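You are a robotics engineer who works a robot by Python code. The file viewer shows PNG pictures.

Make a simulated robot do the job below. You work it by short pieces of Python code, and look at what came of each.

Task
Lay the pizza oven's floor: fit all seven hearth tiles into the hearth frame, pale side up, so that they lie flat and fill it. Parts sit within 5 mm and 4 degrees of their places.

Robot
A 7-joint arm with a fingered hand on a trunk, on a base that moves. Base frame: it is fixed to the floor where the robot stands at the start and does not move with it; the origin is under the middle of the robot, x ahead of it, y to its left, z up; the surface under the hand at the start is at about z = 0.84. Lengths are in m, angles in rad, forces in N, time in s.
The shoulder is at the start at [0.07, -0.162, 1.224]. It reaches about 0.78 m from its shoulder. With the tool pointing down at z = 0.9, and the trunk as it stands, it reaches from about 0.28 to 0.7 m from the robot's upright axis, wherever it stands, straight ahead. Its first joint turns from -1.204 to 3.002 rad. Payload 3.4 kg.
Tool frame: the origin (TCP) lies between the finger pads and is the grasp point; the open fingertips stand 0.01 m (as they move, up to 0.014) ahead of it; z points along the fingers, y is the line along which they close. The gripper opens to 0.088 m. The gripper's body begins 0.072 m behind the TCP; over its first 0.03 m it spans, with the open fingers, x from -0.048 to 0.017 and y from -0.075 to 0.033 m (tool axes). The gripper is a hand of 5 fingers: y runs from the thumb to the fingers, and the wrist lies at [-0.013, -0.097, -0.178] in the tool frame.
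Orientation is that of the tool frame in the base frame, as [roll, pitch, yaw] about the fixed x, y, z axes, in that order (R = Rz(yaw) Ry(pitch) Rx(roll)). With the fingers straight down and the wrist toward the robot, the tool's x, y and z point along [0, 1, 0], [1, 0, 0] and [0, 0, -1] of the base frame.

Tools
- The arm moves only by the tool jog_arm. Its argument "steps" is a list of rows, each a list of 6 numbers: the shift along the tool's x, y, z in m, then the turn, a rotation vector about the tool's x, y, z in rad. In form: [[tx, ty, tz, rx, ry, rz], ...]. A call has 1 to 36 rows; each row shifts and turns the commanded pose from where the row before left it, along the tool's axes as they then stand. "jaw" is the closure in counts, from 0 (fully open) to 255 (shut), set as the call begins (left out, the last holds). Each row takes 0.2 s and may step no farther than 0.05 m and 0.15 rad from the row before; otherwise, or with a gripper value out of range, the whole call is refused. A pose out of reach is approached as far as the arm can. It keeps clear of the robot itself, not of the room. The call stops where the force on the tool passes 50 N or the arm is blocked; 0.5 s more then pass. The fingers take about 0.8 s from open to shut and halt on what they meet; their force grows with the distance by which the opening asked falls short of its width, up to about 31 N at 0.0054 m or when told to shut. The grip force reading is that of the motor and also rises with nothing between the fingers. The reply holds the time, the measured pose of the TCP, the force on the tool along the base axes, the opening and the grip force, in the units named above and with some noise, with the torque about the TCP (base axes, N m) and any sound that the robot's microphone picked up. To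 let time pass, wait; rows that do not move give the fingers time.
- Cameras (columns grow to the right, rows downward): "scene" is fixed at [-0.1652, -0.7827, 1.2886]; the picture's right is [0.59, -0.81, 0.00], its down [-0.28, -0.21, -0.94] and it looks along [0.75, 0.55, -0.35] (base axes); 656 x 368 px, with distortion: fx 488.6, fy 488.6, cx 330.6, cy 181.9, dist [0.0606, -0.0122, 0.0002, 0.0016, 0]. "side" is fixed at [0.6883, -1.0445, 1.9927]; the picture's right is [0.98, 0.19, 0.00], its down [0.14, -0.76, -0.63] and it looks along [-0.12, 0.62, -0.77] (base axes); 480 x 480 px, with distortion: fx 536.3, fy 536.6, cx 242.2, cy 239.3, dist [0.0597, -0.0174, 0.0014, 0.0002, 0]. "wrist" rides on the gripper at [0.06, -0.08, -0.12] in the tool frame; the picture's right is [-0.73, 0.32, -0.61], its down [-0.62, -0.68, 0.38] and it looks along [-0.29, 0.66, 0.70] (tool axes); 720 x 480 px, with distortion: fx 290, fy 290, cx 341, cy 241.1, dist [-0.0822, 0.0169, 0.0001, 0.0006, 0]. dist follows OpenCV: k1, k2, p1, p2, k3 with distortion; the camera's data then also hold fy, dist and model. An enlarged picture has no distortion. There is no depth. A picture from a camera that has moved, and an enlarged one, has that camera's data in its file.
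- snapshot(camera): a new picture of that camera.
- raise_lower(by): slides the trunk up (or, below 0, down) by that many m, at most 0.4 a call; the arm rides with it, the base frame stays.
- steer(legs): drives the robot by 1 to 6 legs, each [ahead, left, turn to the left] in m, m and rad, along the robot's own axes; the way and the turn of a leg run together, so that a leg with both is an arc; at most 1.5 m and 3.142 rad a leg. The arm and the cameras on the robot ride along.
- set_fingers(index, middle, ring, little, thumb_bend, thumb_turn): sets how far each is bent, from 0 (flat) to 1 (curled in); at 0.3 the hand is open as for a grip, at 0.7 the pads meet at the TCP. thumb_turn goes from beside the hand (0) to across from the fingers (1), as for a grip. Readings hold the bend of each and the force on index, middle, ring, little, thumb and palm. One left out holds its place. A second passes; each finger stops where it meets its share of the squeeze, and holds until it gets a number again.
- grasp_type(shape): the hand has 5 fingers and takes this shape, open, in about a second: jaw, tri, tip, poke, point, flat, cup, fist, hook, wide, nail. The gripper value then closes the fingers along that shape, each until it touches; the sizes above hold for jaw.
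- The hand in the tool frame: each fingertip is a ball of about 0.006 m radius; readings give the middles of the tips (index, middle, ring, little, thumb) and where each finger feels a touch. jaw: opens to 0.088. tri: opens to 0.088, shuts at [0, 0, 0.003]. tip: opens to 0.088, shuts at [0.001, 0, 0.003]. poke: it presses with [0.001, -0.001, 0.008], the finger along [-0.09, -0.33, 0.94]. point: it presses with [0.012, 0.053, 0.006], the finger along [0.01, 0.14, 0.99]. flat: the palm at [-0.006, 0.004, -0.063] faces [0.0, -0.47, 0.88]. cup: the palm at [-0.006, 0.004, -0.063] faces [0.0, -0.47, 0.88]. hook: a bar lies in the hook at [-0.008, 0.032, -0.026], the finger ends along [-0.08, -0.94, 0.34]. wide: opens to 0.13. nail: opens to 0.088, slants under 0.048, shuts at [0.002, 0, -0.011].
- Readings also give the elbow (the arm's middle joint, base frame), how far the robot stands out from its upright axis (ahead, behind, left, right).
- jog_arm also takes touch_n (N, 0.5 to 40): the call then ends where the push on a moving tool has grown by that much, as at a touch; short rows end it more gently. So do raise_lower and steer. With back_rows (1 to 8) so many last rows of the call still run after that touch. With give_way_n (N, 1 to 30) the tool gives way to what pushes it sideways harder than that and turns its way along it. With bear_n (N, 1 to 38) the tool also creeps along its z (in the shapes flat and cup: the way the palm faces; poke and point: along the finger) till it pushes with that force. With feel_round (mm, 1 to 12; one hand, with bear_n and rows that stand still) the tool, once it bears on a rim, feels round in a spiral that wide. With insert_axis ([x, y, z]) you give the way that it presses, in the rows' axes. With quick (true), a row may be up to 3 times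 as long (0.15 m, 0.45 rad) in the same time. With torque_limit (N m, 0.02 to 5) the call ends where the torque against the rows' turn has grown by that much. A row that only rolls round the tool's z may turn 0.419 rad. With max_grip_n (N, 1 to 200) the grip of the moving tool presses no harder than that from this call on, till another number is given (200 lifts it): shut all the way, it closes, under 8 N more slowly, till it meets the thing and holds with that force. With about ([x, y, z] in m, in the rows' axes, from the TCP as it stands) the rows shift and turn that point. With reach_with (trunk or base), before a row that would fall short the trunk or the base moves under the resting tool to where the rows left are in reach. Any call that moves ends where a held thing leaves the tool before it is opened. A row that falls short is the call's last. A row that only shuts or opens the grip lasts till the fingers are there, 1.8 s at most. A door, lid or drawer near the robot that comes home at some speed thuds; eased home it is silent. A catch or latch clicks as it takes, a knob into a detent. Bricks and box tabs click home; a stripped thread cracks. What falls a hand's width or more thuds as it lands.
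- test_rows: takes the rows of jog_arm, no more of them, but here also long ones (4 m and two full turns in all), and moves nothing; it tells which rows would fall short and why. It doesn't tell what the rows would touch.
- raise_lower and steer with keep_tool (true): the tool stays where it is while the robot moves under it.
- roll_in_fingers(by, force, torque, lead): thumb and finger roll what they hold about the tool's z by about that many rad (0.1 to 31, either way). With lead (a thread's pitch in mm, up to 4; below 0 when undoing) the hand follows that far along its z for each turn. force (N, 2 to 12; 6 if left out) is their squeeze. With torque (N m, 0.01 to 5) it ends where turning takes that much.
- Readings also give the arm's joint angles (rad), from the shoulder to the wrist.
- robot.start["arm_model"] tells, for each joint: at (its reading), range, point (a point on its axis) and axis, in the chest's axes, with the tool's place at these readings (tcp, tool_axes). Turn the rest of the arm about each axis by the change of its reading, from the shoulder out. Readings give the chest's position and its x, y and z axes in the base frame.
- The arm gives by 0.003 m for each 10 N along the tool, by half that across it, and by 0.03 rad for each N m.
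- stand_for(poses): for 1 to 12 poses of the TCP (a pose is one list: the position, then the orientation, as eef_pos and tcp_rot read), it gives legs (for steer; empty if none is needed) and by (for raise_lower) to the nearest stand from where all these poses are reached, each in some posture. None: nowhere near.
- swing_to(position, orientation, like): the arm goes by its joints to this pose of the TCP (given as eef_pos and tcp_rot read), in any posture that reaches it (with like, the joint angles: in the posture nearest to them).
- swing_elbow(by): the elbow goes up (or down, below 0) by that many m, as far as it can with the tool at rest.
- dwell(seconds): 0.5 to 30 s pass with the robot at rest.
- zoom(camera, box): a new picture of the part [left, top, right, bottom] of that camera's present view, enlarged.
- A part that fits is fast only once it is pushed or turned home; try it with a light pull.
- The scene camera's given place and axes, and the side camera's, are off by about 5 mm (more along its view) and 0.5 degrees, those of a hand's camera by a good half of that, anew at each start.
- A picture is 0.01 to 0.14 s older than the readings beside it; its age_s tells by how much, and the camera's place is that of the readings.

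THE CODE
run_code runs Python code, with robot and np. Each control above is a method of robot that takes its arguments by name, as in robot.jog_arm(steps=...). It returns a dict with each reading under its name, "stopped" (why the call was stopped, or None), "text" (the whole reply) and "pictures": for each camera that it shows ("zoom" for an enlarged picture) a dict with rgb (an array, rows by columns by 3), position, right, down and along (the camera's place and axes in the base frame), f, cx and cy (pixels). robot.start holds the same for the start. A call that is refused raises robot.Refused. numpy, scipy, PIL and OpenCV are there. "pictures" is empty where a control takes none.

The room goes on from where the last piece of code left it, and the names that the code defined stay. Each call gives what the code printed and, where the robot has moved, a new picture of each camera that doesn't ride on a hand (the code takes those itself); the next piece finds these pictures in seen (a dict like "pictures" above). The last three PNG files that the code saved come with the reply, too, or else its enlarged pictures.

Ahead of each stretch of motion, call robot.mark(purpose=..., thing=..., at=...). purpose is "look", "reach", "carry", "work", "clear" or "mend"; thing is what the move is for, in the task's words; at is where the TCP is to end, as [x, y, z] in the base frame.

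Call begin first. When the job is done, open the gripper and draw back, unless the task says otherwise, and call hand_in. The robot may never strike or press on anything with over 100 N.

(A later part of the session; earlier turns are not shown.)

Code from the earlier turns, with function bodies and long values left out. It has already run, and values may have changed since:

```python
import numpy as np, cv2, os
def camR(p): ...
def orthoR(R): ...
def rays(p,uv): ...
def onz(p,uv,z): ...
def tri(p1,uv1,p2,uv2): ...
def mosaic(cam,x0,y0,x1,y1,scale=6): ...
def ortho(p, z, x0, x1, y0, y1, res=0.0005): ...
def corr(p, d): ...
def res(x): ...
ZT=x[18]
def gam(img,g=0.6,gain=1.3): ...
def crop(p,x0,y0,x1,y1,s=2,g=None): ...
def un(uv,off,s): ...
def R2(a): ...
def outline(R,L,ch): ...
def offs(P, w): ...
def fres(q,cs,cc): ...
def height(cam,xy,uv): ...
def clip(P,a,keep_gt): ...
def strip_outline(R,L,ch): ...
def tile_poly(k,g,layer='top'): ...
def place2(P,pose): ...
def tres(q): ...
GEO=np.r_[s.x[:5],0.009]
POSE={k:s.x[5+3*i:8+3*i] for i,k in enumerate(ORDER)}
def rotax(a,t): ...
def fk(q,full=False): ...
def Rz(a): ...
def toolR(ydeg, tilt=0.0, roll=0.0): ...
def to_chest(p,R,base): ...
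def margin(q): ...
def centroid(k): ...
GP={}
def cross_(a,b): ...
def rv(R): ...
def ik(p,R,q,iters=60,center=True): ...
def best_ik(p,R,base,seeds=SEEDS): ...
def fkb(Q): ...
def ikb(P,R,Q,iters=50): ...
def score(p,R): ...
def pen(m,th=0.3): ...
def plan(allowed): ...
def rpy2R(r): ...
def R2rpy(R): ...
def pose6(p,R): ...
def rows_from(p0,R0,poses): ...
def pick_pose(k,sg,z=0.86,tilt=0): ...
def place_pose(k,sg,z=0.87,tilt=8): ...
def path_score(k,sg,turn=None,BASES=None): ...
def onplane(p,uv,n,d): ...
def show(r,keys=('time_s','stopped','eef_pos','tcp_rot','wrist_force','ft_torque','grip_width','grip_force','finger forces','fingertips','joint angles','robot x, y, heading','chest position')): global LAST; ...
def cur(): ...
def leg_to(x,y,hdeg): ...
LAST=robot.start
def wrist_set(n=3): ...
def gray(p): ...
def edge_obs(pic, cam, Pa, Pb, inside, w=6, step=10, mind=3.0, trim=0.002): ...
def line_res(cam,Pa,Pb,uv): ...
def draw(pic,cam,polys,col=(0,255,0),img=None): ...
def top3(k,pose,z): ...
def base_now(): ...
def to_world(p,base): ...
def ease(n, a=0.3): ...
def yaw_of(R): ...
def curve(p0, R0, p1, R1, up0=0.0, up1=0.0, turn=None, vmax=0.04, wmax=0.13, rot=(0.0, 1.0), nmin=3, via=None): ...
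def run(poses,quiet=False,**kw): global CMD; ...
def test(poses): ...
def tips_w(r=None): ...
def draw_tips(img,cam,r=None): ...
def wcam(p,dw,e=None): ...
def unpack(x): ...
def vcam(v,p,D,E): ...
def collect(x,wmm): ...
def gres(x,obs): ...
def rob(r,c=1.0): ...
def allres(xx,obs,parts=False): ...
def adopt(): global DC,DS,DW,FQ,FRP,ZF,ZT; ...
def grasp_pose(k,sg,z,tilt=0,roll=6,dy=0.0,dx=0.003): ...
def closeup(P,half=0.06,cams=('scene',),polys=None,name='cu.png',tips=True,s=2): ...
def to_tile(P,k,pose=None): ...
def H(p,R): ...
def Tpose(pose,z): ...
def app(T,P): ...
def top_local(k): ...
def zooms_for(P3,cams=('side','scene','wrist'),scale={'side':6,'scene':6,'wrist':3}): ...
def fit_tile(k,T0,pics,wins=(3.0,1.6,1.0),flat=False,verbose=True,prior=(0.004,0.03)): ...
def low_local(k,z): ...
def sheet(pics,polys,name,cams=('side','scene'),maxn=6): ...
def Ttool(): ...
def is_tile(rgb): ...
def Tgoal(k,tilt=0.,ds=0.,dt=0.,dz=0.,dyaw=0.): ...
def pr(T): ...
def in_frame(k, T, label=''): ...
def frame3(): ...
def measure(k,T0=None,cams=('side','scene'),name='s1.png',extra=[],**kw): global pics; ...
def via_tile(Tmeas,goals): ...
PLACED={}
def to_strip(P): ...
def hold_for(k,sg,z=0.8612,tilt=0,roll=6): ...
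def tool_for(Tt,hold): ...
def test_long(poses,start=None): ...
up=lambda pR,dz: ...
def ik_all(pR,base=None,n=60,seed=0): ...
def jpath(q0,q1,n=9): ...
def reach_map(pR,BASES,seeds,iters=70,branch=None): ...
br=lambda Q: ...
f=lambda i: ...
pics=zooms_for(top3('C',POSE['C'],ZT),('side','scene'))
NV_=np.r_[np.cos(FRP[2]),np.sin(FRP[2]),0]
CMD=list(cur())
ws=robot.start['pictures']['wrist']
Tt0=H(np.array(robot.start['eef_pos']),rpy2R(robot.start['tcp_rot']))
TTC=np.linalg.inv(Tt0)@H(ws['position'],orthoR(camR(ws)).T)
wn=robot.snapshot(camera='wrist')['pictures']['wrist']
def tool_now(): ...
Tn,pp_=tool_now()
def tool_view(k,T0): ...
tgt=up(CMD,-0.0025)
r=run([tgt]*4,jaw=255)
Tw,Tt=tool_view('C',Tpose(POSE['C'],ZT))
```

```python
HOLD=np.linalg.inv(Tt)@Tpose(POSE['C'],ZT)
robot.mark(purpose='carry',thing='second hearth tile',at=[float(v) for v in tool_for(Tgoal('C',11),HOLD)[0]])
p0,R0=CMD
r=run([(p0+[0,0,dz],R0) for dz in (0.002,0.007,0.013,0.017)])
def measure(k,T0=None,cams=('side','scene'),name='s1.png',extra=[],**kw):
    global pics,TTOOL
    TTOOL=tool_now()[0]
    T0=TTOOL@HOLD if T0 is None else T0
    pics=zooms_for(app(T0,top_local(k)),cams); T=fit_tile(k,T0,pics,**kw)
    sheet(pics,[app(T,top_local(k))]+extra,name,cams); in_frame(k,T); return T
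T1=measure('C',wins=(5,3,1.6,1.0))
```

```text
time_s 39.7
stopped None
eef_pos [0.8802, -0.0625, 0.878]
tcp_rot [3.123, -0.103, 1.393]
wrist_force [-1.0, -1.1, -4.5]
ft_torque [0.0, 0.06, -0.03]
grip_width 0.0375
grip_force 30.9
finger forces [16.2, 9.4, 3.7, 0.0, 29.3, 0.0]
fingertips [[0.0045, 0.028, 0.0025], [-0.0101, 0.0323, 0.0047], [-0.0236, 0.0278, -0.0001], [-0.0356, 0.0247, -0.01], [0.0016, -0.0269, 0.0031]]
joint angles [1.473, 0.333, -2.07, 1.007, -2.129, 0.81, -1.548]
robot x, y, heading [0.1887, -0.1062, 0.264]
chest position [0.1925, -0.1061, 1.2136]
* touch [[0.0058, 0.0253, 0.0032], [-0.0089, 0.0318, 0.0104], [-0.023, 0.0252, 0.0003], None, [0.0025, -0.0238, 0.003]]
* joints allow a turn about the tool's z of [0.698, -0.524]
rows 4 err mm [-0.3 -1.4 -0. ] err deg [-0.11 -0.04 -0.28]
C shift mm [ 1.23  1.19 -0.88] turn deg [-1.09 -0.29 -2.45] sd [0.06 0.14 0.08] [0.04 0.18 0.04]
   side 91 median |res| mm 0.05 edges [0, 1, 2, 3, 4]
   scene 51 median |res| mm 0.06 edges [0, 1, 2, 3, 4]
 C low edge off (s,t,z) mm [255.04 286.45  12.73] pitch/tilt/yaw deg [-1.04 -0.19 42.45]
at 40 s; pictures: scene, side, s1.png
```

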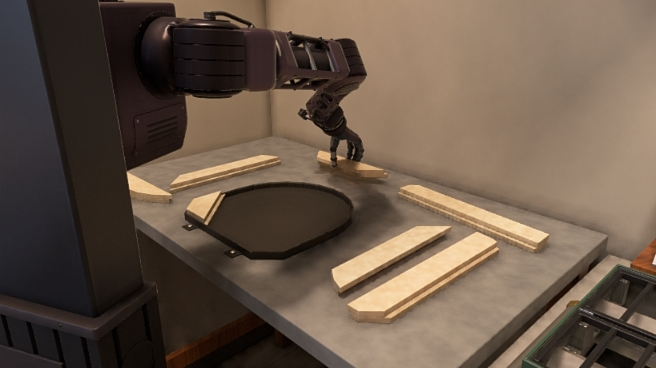

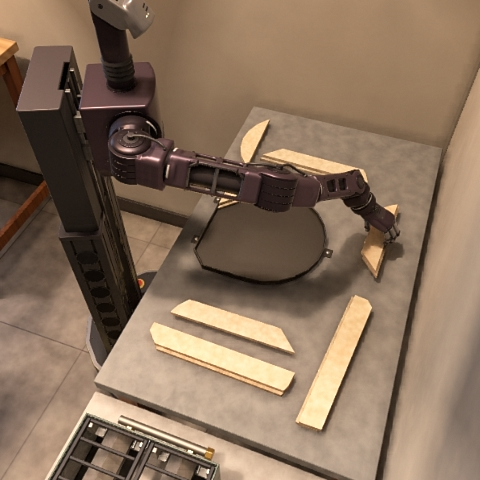

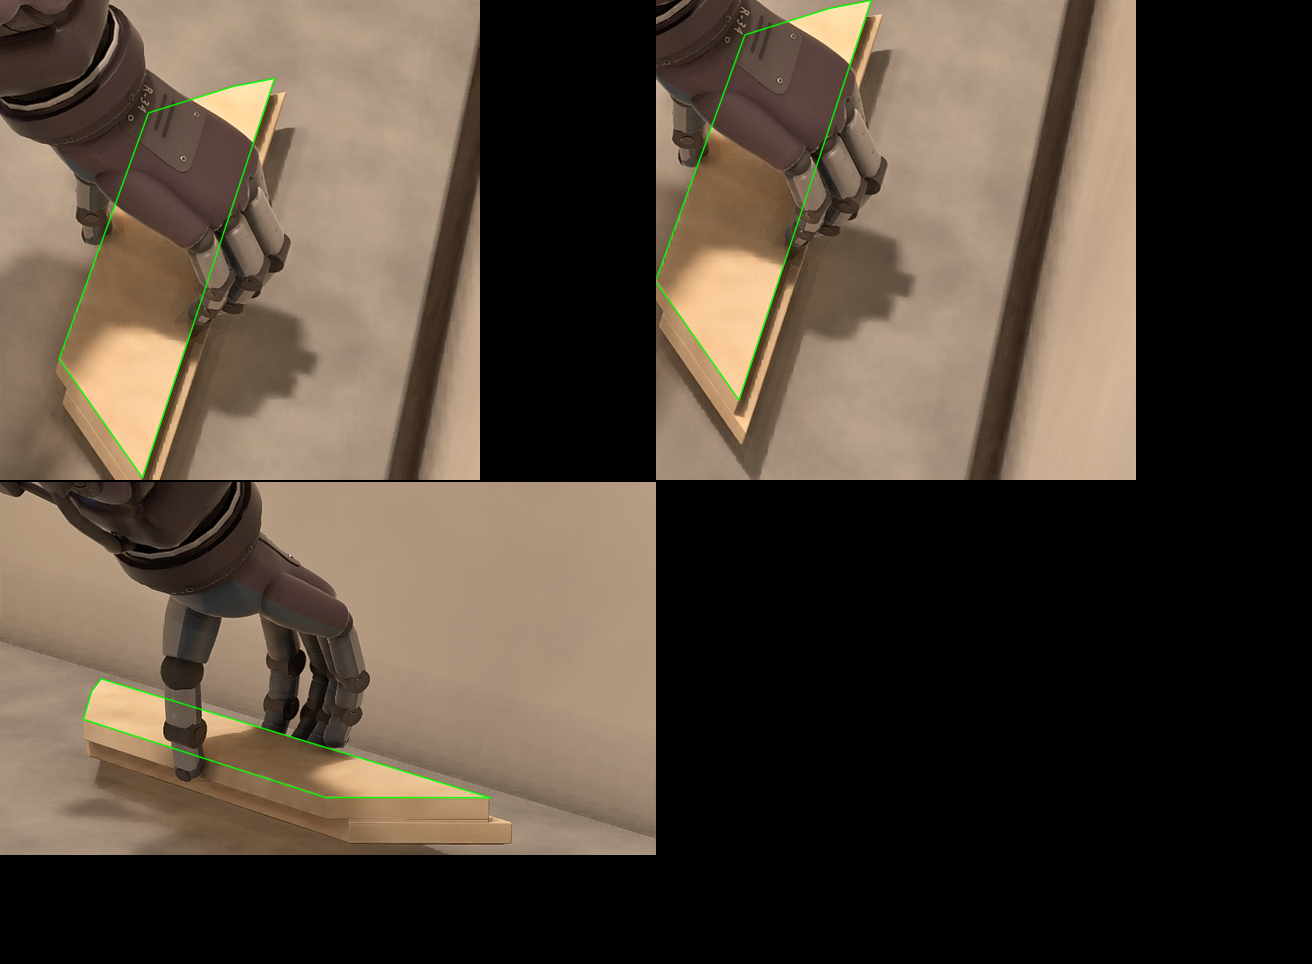

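```python
HOLD=np.linalg.inv(TTOOL)@T1
tp=tool_for(Tgoal('C',12,ds=0.001,dz=0.02),HOLD); print(tp[0],yaw_of(tp[1]))
ps=curve(*CMD,*tp,up0=0.035,up1=0.04,rot=(0.1,0.9),vmax=0.035); test(ps)
test_long(ps+[tool_for(Tgoal('C',12),HOLD)])
def lowest(ps,k):
    L=np.r_[low_local(k,-0.02),top_local(k)-[0,0,0.01]]
    return np.array([app(H(*p)@HOLD,L)[:,2].min() for p in ps]).round(3)
print(lowest(ps,'C'))
```

```text
[ 0.5169 -0.0031  0.8921] -52.51380615414427
16 max step 0.032 0.071 every row is in reach
every row is in reach
[0.862 0.873 0.882 0.888 0.892 0.895 0.897 0.899 0.9   0.9   0.899 0.897 0.892 0.883 0.871 0.866]
at 40 s; pictures: scene, side
```

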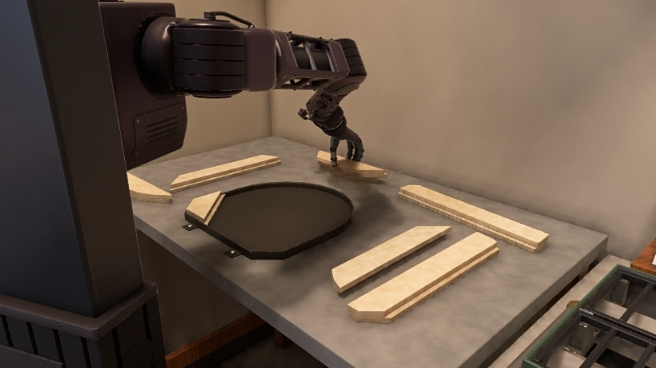

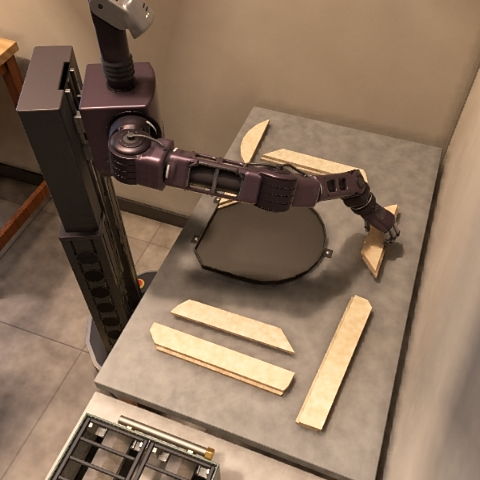

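```python
r=run(ps)
T1=measure('C',wins=(5,3,1.6,1.0),extra=[frame3()[1]])
```

```text
time_s 44.0
stopped None
eef_pos [0.5168, -0.0033, 0.8896]
tcp_rot [-2.953, -0.129, 0.63]
wrist_force [0.5, 0.0, -3.3]
ft_torque [0.04, 0.0, 0.0]
grip_width 0.0375
grip_force 30.7
finger forces [16.8, 8.9, 4.0, 0.0, 28.6, 0.0]
fingertips [[0.0057, 0.0273, 0.0027], [-0.009, 0.0325, 0.0046], [-0.0229, 0.0287, -0.0001], [-0.0356, 0.0247, -0.01], [0.0006, -0.0274, 0.0028]]
joint angles [1.698, -0.042, -2.238, 2.098, -1.829, 1.403, 0.276]
robot x, y, heading [0.1887, -0.1062, 0.264]
chest position [0.1929, -0.105, 1.2202]
* touch [[0.0063, 0.0257, 0.0025], [-0.0128, 0.0327, 0.01], [-0.0229, 0.025, -0.0006], None, [0.0007, -0.0238, 0.002]]
* joints allow a turn about the tool's z of [3.491, -1.222]
rows 16 err mm [-0.1 -0.2 -2.5] err deg [-0.22 -0.33 -0.01]
C shift mm [-2.9   1.94 -0.43] turn deg [ 0.66 -0.08  1.48] sd [0.12 0.16 0.18] [0.07 0.23 0.05]
   side 89 median |res| mm 0.09 edges [0, 1, 2, 3, 4]
   scene 38 median |res| mm 0.1 edges [0, 2, 3, 4]
 C low edge off (s,t,z) mm [-0.1   2.44 19.1 ] pitch/tilt/yaw deg [ 0.99 11.63  1.6 ]
at 44 s; pictures: scene, side, s1.png
```

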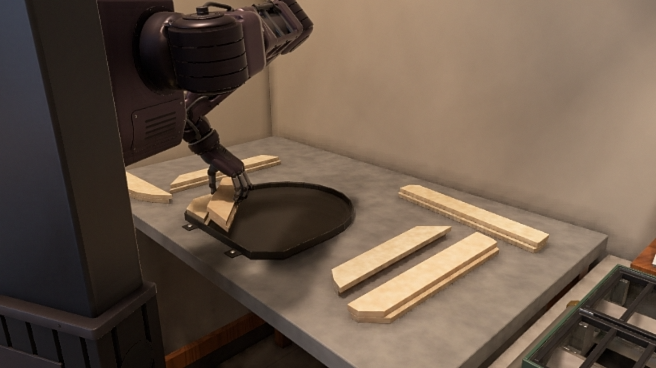

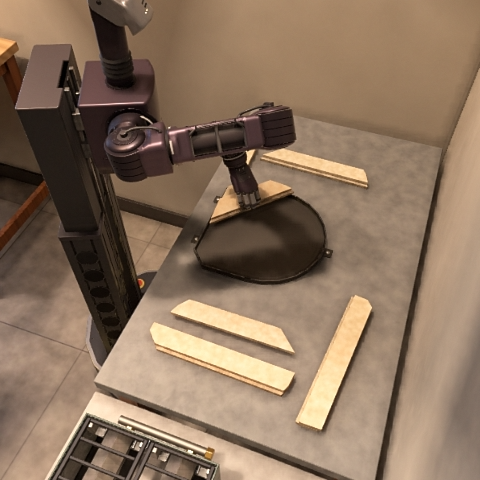

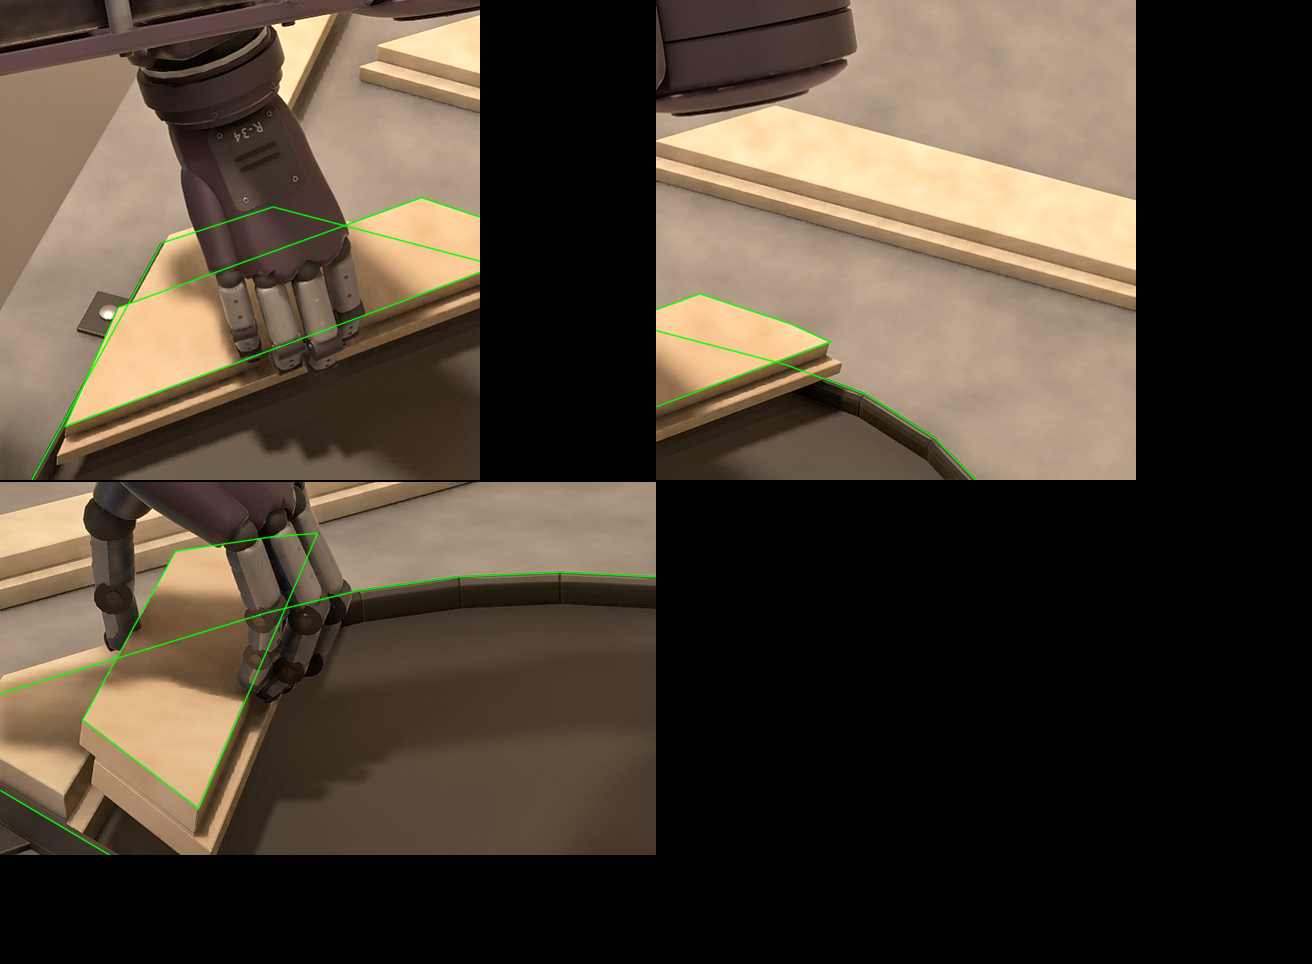

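```python
HOLD=np.linalg.inv(TTOOL)@T1
def blend(Ta,Tb,f,c):
    Ra=Ta[:3,:3]; R=Ra@cv2.Rodrigues(rv(Ra.T@Tb[:3,:3])*f)[0]; pc=app(Ta,c)[0]*(1-f)+app(Tb,c)[0]*f
    return H(pc-R@c,R)
def approach(k,Tm,Tg,fs=(0.3,0.7,1.0,1.0)):
    c=np.r_[GP[k],0]; return via_tile(Tm,[blend(Tm,Tg,f,c) for f in fs])
ps=approach('C',T1,Tgoal('C',12,ds=0.0008,dz=0.0135)); test(ps)
r=run(ps)
T1=measure('C',extra=[frame3()[1]])
```

```text
4 max step 0.002 0.012 every row is in reach
time_s 44.9
stopped None
eef_pos [0.5152, -0.0043, 0.8844]
tcp_rot [-2.95, -0.106, 0.602]
wrist_force [-0.3, 0.0, -5.1]
ft_torque [0.03, 0.05, -0.03]
grip_width 0.0375
grip_force 31.4
finger forces [16.9, 8.8, 3.9, 0.0, 28.7, 0.0]
fingertips [[0.0057, 0.0273, 0.0027], [-0.009, 0.0325, 0.0046], [-0.0229, 0.0287, -0.0001], [-0.0356, 0.0247, -0.01], [0.0006, -0.0274, 0.0028]]
joint angles [1.682, -0.037, -2.239, 2.075, -1.81, 1.396, 0.265]
robot x, y, heading [0.1887, -0.1062, 0.264]
chest position [0.1928, -0.105, 1.2202]
* touch [[0.0061, 0.0253, 0.0028], [-0.0116, 0.0319, 0.01], [-0.0239, 0.0254, 0.0003], None, [-0.0008, -0.0237, 0.0029]]
* joints allow a turn about the tool's z of [3.491, -1.222]
rows 4 err mm [-1.3  0.5 -2.3] err deg [-0.58 -0.15 -0.18]
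C shift mm [-0.77 -0.34  0.03] turn deg [-0.06  0.14  0.23] sd [0.19 0.18 0.31] [0.12 0.23 0.07]
   side 90 median |res| mm 0.07 edges [0, 1, 2, 3, 4]
   scene 34 median |res| mm 0.06 edges [2, 3, 4]
 C low edge off (s,t,z) mm [ 0.43 -0.21 12.82] pitch/tilt/yaw deg [-0.32 11.96  0.1 ]
at 45 s; pictures: scene, side, s1.png
```

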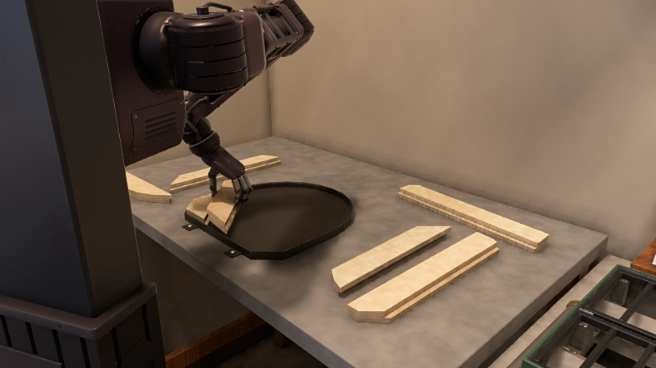

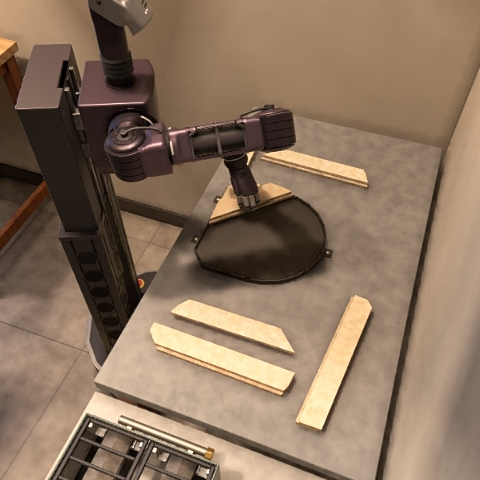

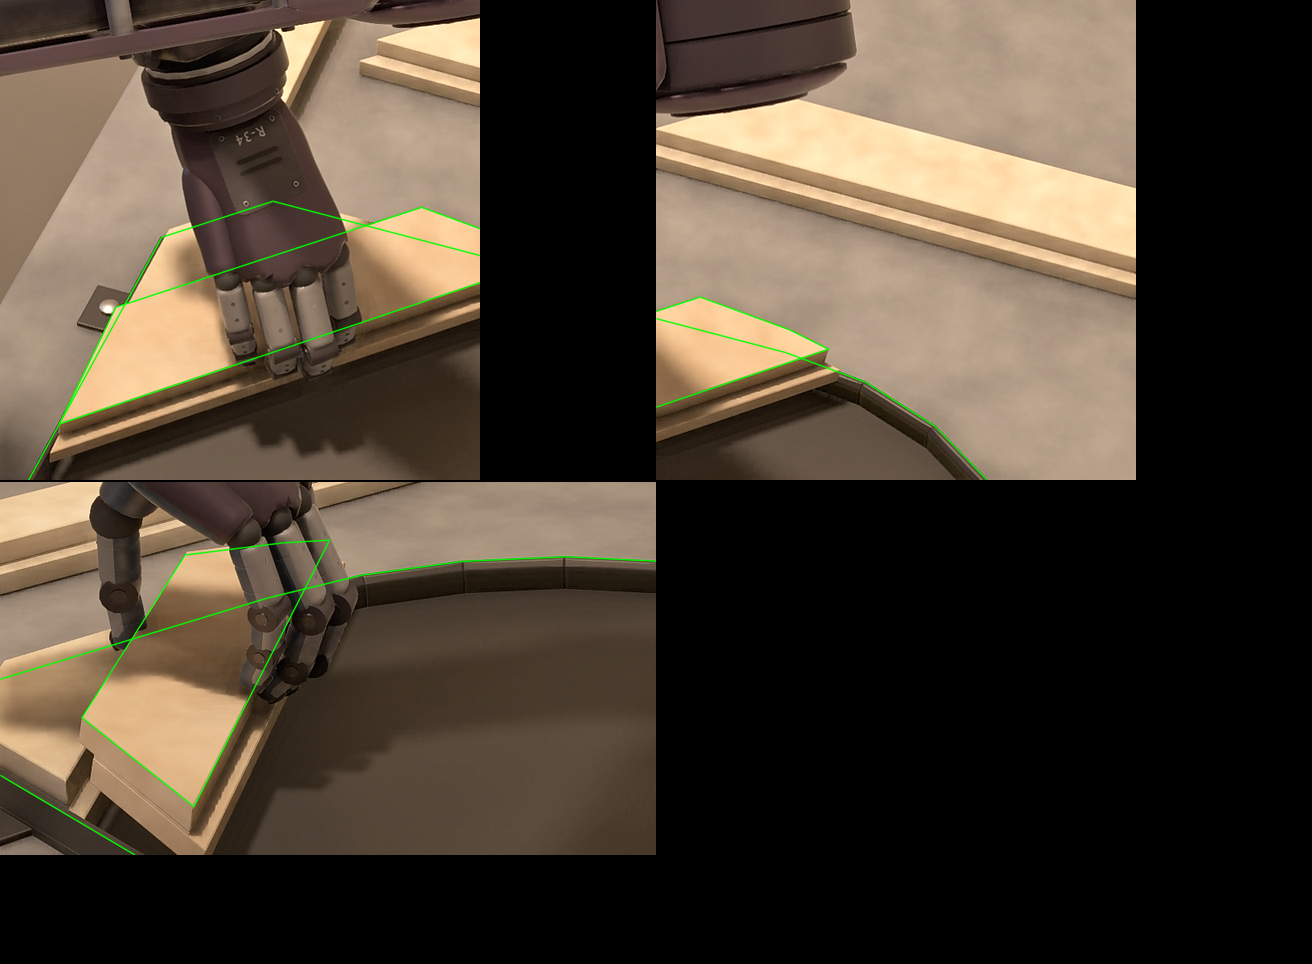

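```python
HOLD=np.linalg.inv(TTOOL)@T1
def lower(k,Tm,tilt,ds0,ds1,z0,touch=4.0,dt=0.):
    zs=[z for z in (0.0105,0.008,0.0055,0.0035,0.002,0.001,0.0,-0.0008,-0.0016) if z<z0-0.001]
    goals=[Tgoal(k,tilt,ds=ds1+(ds0-ds1)*np.clip(z/0.01,0,1),dz=z,dt=dt) for z in zs]
    return run(via_tile(Tm,goals),touch_n=touch)
r=lower('C',T1,12,0.0005,-0.0003,0.0128)
T2=measure('C',extra=[frame3()[1]])
```

```text
time_s 47.5
stopped stopped in row 9: the force on the tool changed by as much as was asked; the commanded pose now lies on the row's line, as far along as the tool got
eef_pos [0.5162, -0.0038, 0.8706]
tcp_rot [-2.946, -0.113, 0.604]
wrist_force [0.2, -0.1, -4.9]
ft_torque [0.05, 0.03, 0.0]
grip_width 0.0375
grip_force 30.6
finger forces [16.7, 9.2, 3.9, 0.0, 28.8, 0.0]
fingertips [[0.0057, 0.0273, 0.0027], [-0.009, 0.0325, 0.0046], [-0.0229, 0.0287, -0.0001], [-0.0356, 0.0247, -0.01], [0.0006, -0.0274, 0.0028]]
joint angles [1.606, -0.038, -2.258, 2.033, -1.878, 1.412, 0.274]
robot x, y, heading [0.1887, -0.1062, 0.264]
chest position [0.1924, -0.1049, 1.2295]
* touch [[0.0062, 0.0242, 0.0025], [-0.0117, 0.0313, 0.0099], [-0.0233, 0.0254, 0.0004], None, [-0.0003, -0.024, 0.0032]]
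* joints allow a turn about the tool's z of [4.887, -1.047]
* stopped in row 9 the force on the tool changed by as much as was asked; the commanded pose now lies on the row's line, as far along as the tool got
rows 9 err mm [ 0.   0.3 -1.7] err deg [-0.37 -0.12  0.12]
C shift mm [1.83 0.51 0.9 ] turn deg [ 0.05 -0.28 -0.51] sd [0.13 0.17 0.22] [0.09 0.23 0.06]
   side 88 median |res| mm 0.09 edges [0, 1, 2, 3, 4]
   scene 38 median |res| mm 0.08 edges [0, 2, 3, 4]
 C low edge off (s,t,z) mm [-0.49 -0.61  0.24] pitch/tilt/yaw deg [ 0.07 11.82 -0.31]
at 47 s; pictures: scene, side, s1.png
```

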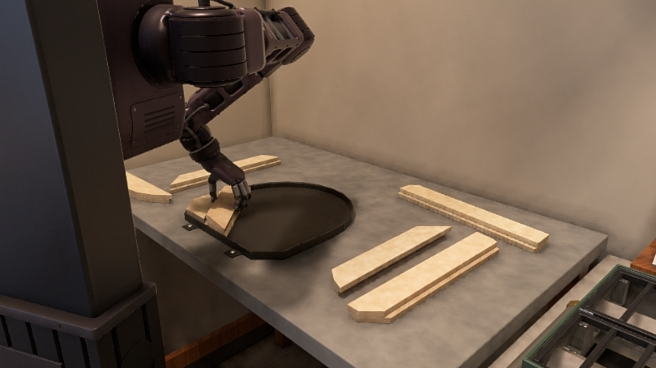

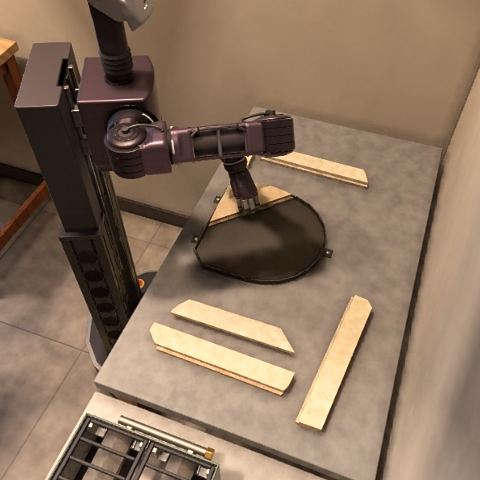

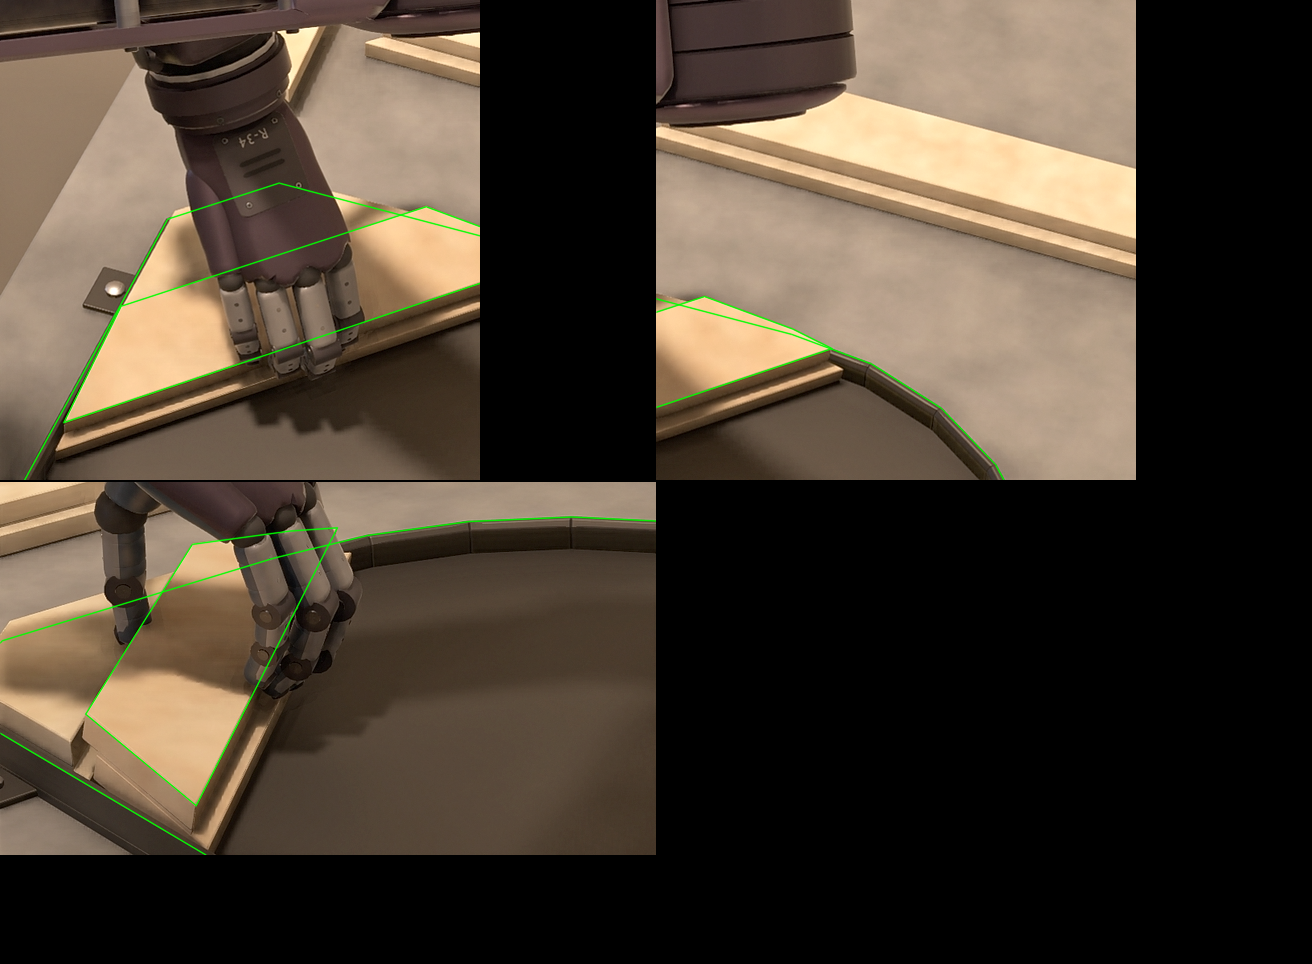

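```python
robot.mark(purpose='clear',thing='second hearth tile',at=[float(v) for v in cur()[0]+[0,0,0.12]])
CMD=list(pr(TTOOL))
r=run([tuple(CMD)]*3,jaw=72)
PLACED['C']=measure('C',Tgoal('C'),extra=[frame3()[1]],wins=(4,2.5,1.5,1.0))
```

```text
time_s 49.2
stopped None
eef_pos [0.5164, -0.0034, 0.8703]
tcp_rot [-2.946, -0.113, 0.604]
wrist_force [-0.1, -0.6, 0.6]
ft_torque [0.0, -0.01, -0.03]
grip_width 0.0642
grip_force 0.1
finger forces [0.0, 0.1, 0.0, 0.0, 0.0, 0.0]
fingertips [[0.0054, 0.0375, 0.0043], [-0.0087, 0.0384, 0.0033], [-0.0237, 0.0395, 0.001], [-0.0367, 0.0377, -0.0113], [0.0003, -0.0385, 0.0017]]
joint angles [1.604, -0.038, -2.258, 2.03, -1.878, 1.412, 0.272]
robot x, y, heading [0.1887, -0.1062, 0.264]
chest position [0.192, -0.105, 1.2295]
* mean force [-0.09, -0.1, -0.37]
* joints allow a turn about the tool's z of [4.887, -1.047]
rows 3 err mm [ 1.8  1.  -1.5] err deg [-0.   -0.04 -0.08]
C shift mm [ 1.44 -0.19  0.24] turn deg [ 0.09 -0.12 -0.35] sd [0.12 0.16 0.14] [0.05 0.16 0.05]
   side 87 median |res| mm 0.09 edges [0, 1, 2, 3, 4]
   scene 69 median |res| mm 0.02 edges [0, 2, 3, 4]
 C low edge off (s,t,z) mm [ 1.35 -0.34  0.27] pitch/tilt/yaw deg [ 0.09 -0.12 -0.35]
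at 49 s; pictures: scene, side, s1.png
```

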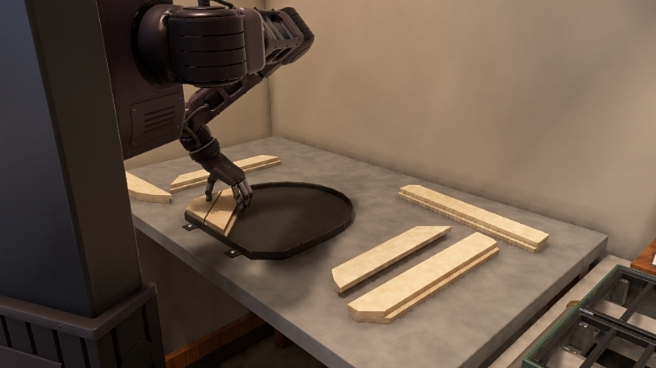

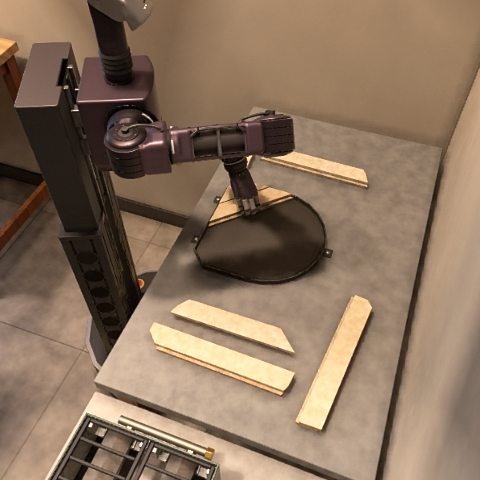

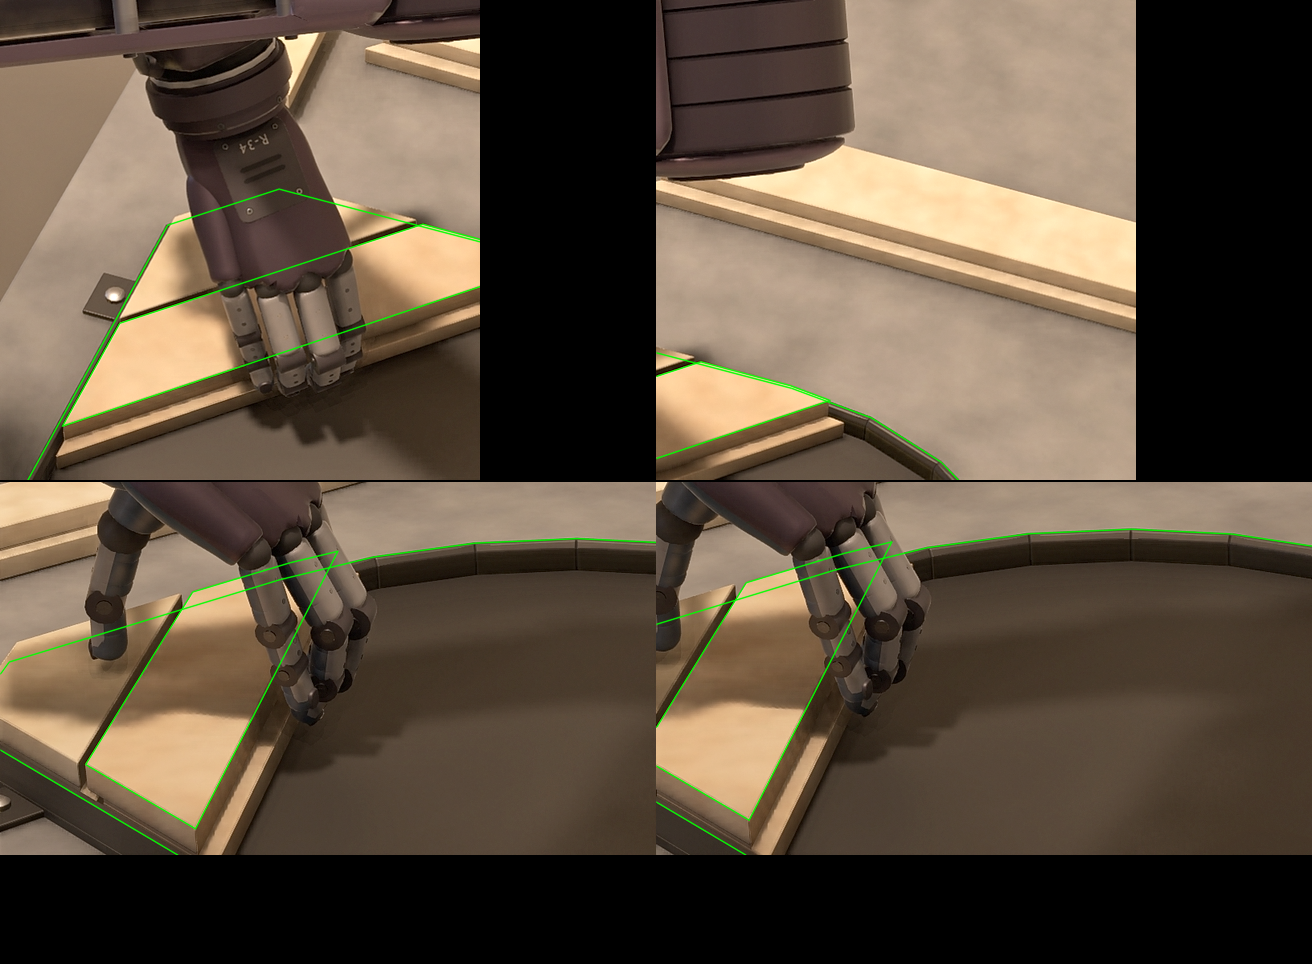

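```python
def tips_strip(k,T):
    q=app(np.linalg.inv(T)@TTOOL,np.array(LAST['fingertips'])); P=tile_poly(k,GEO)
    out=np.c_[np.where(q[:,0]>GP[k][0],q[:,0]-P[:,0].max(),P[:,0].min()-q[:,0]),q[:,1]-GP[k][1],q[:,2]]*1000; print(out.T.round(1)); return out
tips_strip('C',PLACED['C'])
p0,R0=CMD
ps=[(p0-NV_*d+[0,0,dz],R0) for d,dz in ((0.002,0),(0.0045,0),(0.0065,0),(0.008,0),(0.0095,0),(0.011,0),(0.012,0))]
test(ps)
```

```text
[[ 14.1  15.1  16.7  17.3  10.6]
 [  6.3  -7.8 -23.  -37.3  -0.7]
 [ -5.8  -6.5  -6.2   4.7  11. ]]
7 max step 0.002 0.0 every row is in reach
at 49 s; pictures: scene, side
```

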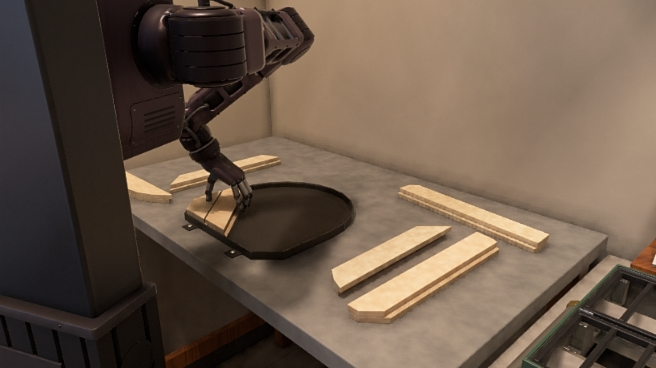

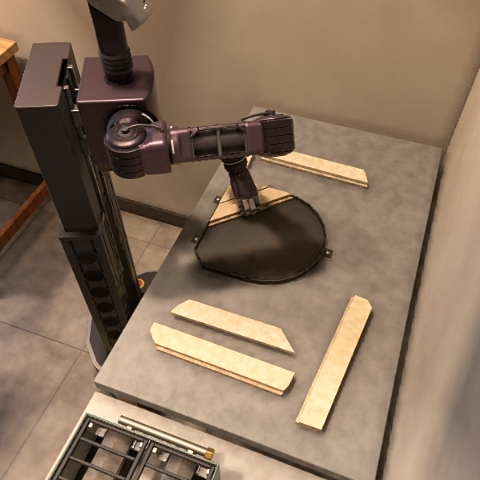

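```python
robot.mark(purpose='work',thing='second hearth tile: slide it home',at=[float(v) for v in p0-NV_*0.008])
ps=[(p0-NV_*d+[0,0,dz],R0) for d,dz in ((0.001,-0.001),(0.0028,-0.0015),(0.0045,-0.0015),(0.006,-0.0015),(0.0075,-0.0015),(0.009,-0.0015))]
r=run(ps,touch_n=6.0)
PLACED['C']=measure('C',Tgoal('C'),extra=[frame3()[1]],wins=(3,1.5,1.0))
```

```text
time_s 50.9
stopped None
eef_pos [0.5107, 0.0029, 0.8714]
tcp_rot [-2.951, -0.114, 0.603]
wrist_force [1.4, -1.2, 2.8]
ft_torque [-0.12, -0.07, 0.02]
grip_width 0.0652
grip_force 0.1
finger forces [0.0, 2.9, 0.0, 0.0, 0.1, 0.0]
fingertips [[0.0054, 0.0375, 0.0043], [-0.0103, 0.0401, 0.003], [-0.0237, 0.0395, 0.001], [-0.0367, 0.0377, -0.0113], [0.0003, -0.0385, 0.0017]]
joint angles [1.595, -0.065, -2.248, 2.012, -1.866, 1.424, 0.278]
robot x, y, heading [0.1887, -0.1062, 0.264]
chest position [0.1916, -0.105, 1.2287]
* touch [None, [-0.0095, 0.0387, 0.0082], None, None, None]
* joints allow a turn about the tool's z of [3.316, -1.047]
rows 6 err mm [ 1.2 -0.1  1.1] err deg [-0.2  -0.25 -0.17]
C shift mm [ 0.97 -0.06  0.11] turn deg [ 0.07 -0.03 -0.4 ] sd [0.13 0.17 0.15] [0.06 0.16 0.05]
   side 87 median |res| mm 0.1 edges [0, 1, 2, 3, 4]
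   scene 65 median |res| mm 0.03 edges [0, 2, 3, 4]
 C low edge off (s,t,z) mm [ 0.82 -0.24  0.1 ] pitch/tilt/yaw deg [ 0.07 -0.03 -0.4 ]
at 51 s; pictures: scene, side, s1.png
```

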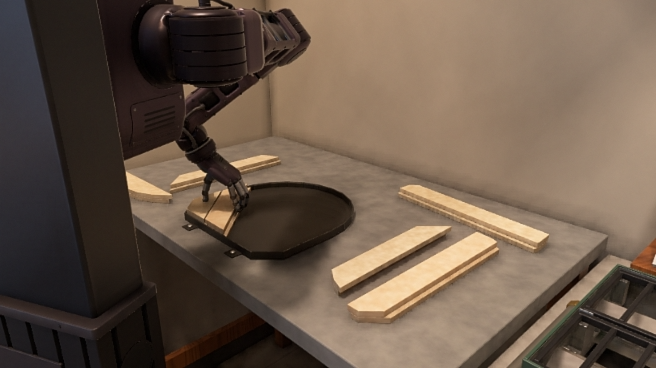

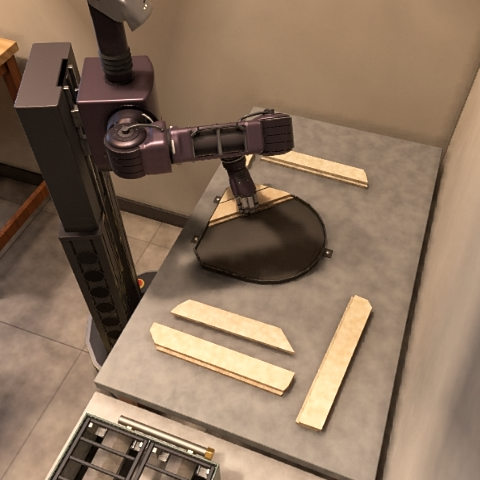

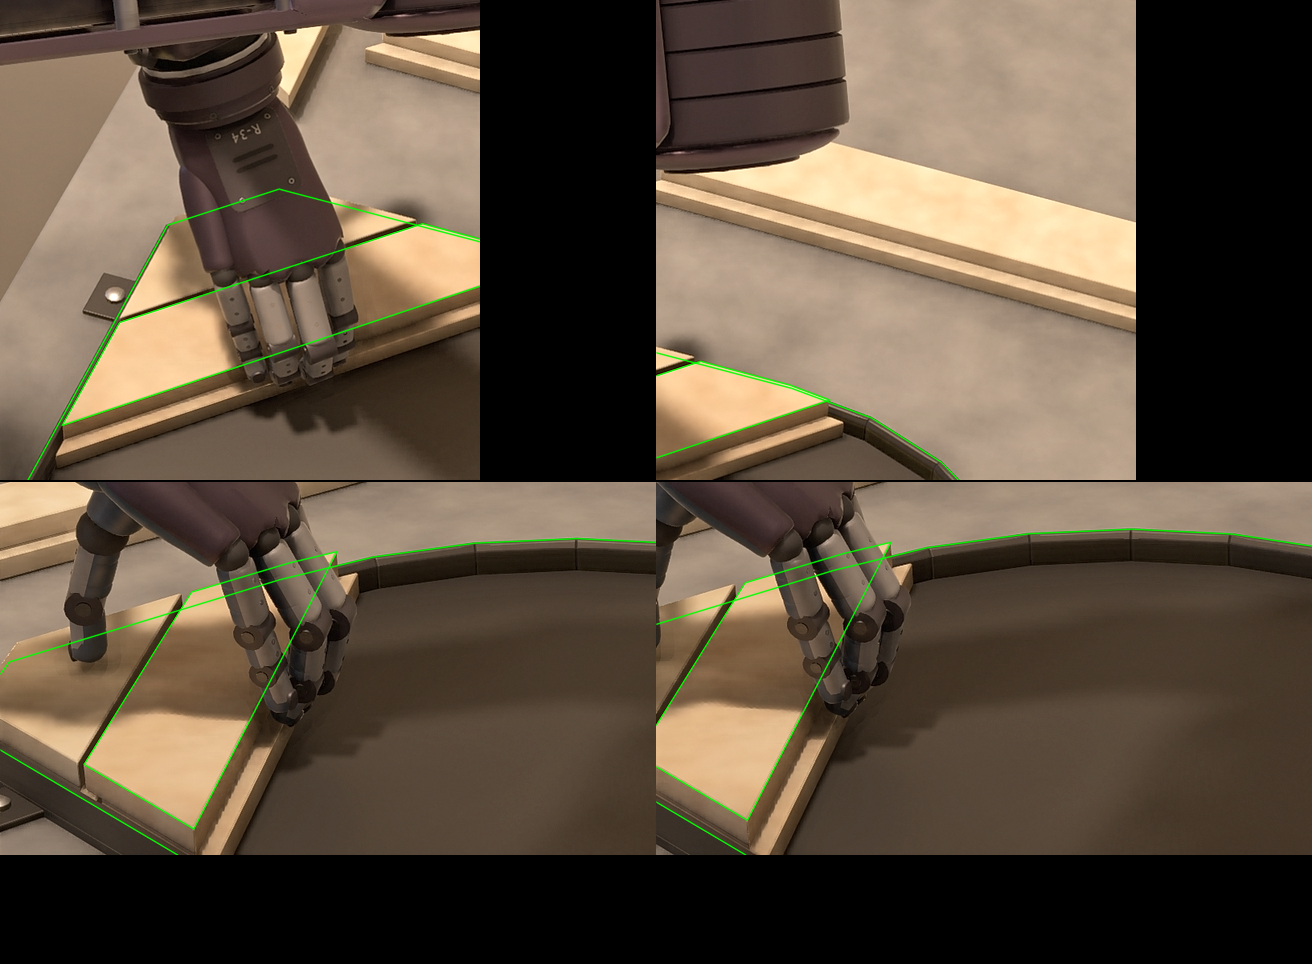

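```python
p0,R0=CMD
ps=[(p0-NV_*d+[0,0,dz],R0) for d,dz in ((0.0015,0.0003),(0.003,0.0006),(0.004,0.0008),(0.005,0.001))]
r=run(ps,touch_n=6.0)
PLACED['C']=measure('C',Tgoal('C'),extra=[frame3()[1]],wins=(3,1.5,1.0))
```

```text
time_s 52.3
stopped None
eef_pos [0.5091, 0.0058, 0.8726]
tcp_rot [-2.955, -0.114, 0.605]
wrist_force [3.6, -4.7, 4.0]
ft_torque [-0.16, -0.1, 0.04]
grip_width 0.0656
grip_force 0.1
finger forces [0.3, 7.3, 0.0, 0.0, 0.1, 0.1]
fingertips [[0.0054, 0.0375, 0.0043], [-0.0083, 0.0399, 0.0037], [-0.0237, 0.0395, 0.001], [-0.0367, 0.0377, -0.0113], [0.0003, -0.0385, 0.0017]]
joint angles [1.593, -0.077, -2.241, 2.005, -1.855, 1.431, 0.279]
robot x, y, heading [0.1887, -0.1062, 0.264]
chest position [0.1922, -0.1059, 1.2311]
* touch [[0.0048, 0.033, 0.0061], [-0.0115, 0.041, 0.0086], None, None, None]
* joints allow a turn about the tool's z of [3.316, -1.047]
rows 4 err mm [ 2.5 -1.3  1.3] err deg [-0.39 -0.38 -0.08]
C shift mm [-1.45 -0.22  0.38] turn deg [ 0.16 -0.41 -0.09] sd [0.13 0.16 0.15] [0.06 0.15 0.05]
   side 88 median |res| mm 0.06 edges [0, 1, 2, 3, 4]
   scene 62 median |res| mm 0.02 edges [0, 2, 3, 4]
 C low edge off (s,t,z) mm [-1.34 -0.21  0.53] pitch/tilt/yaw deg [ 0.16 -0.41 -0.09]
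at 52 s; pictures: scene, side, s1.png
```

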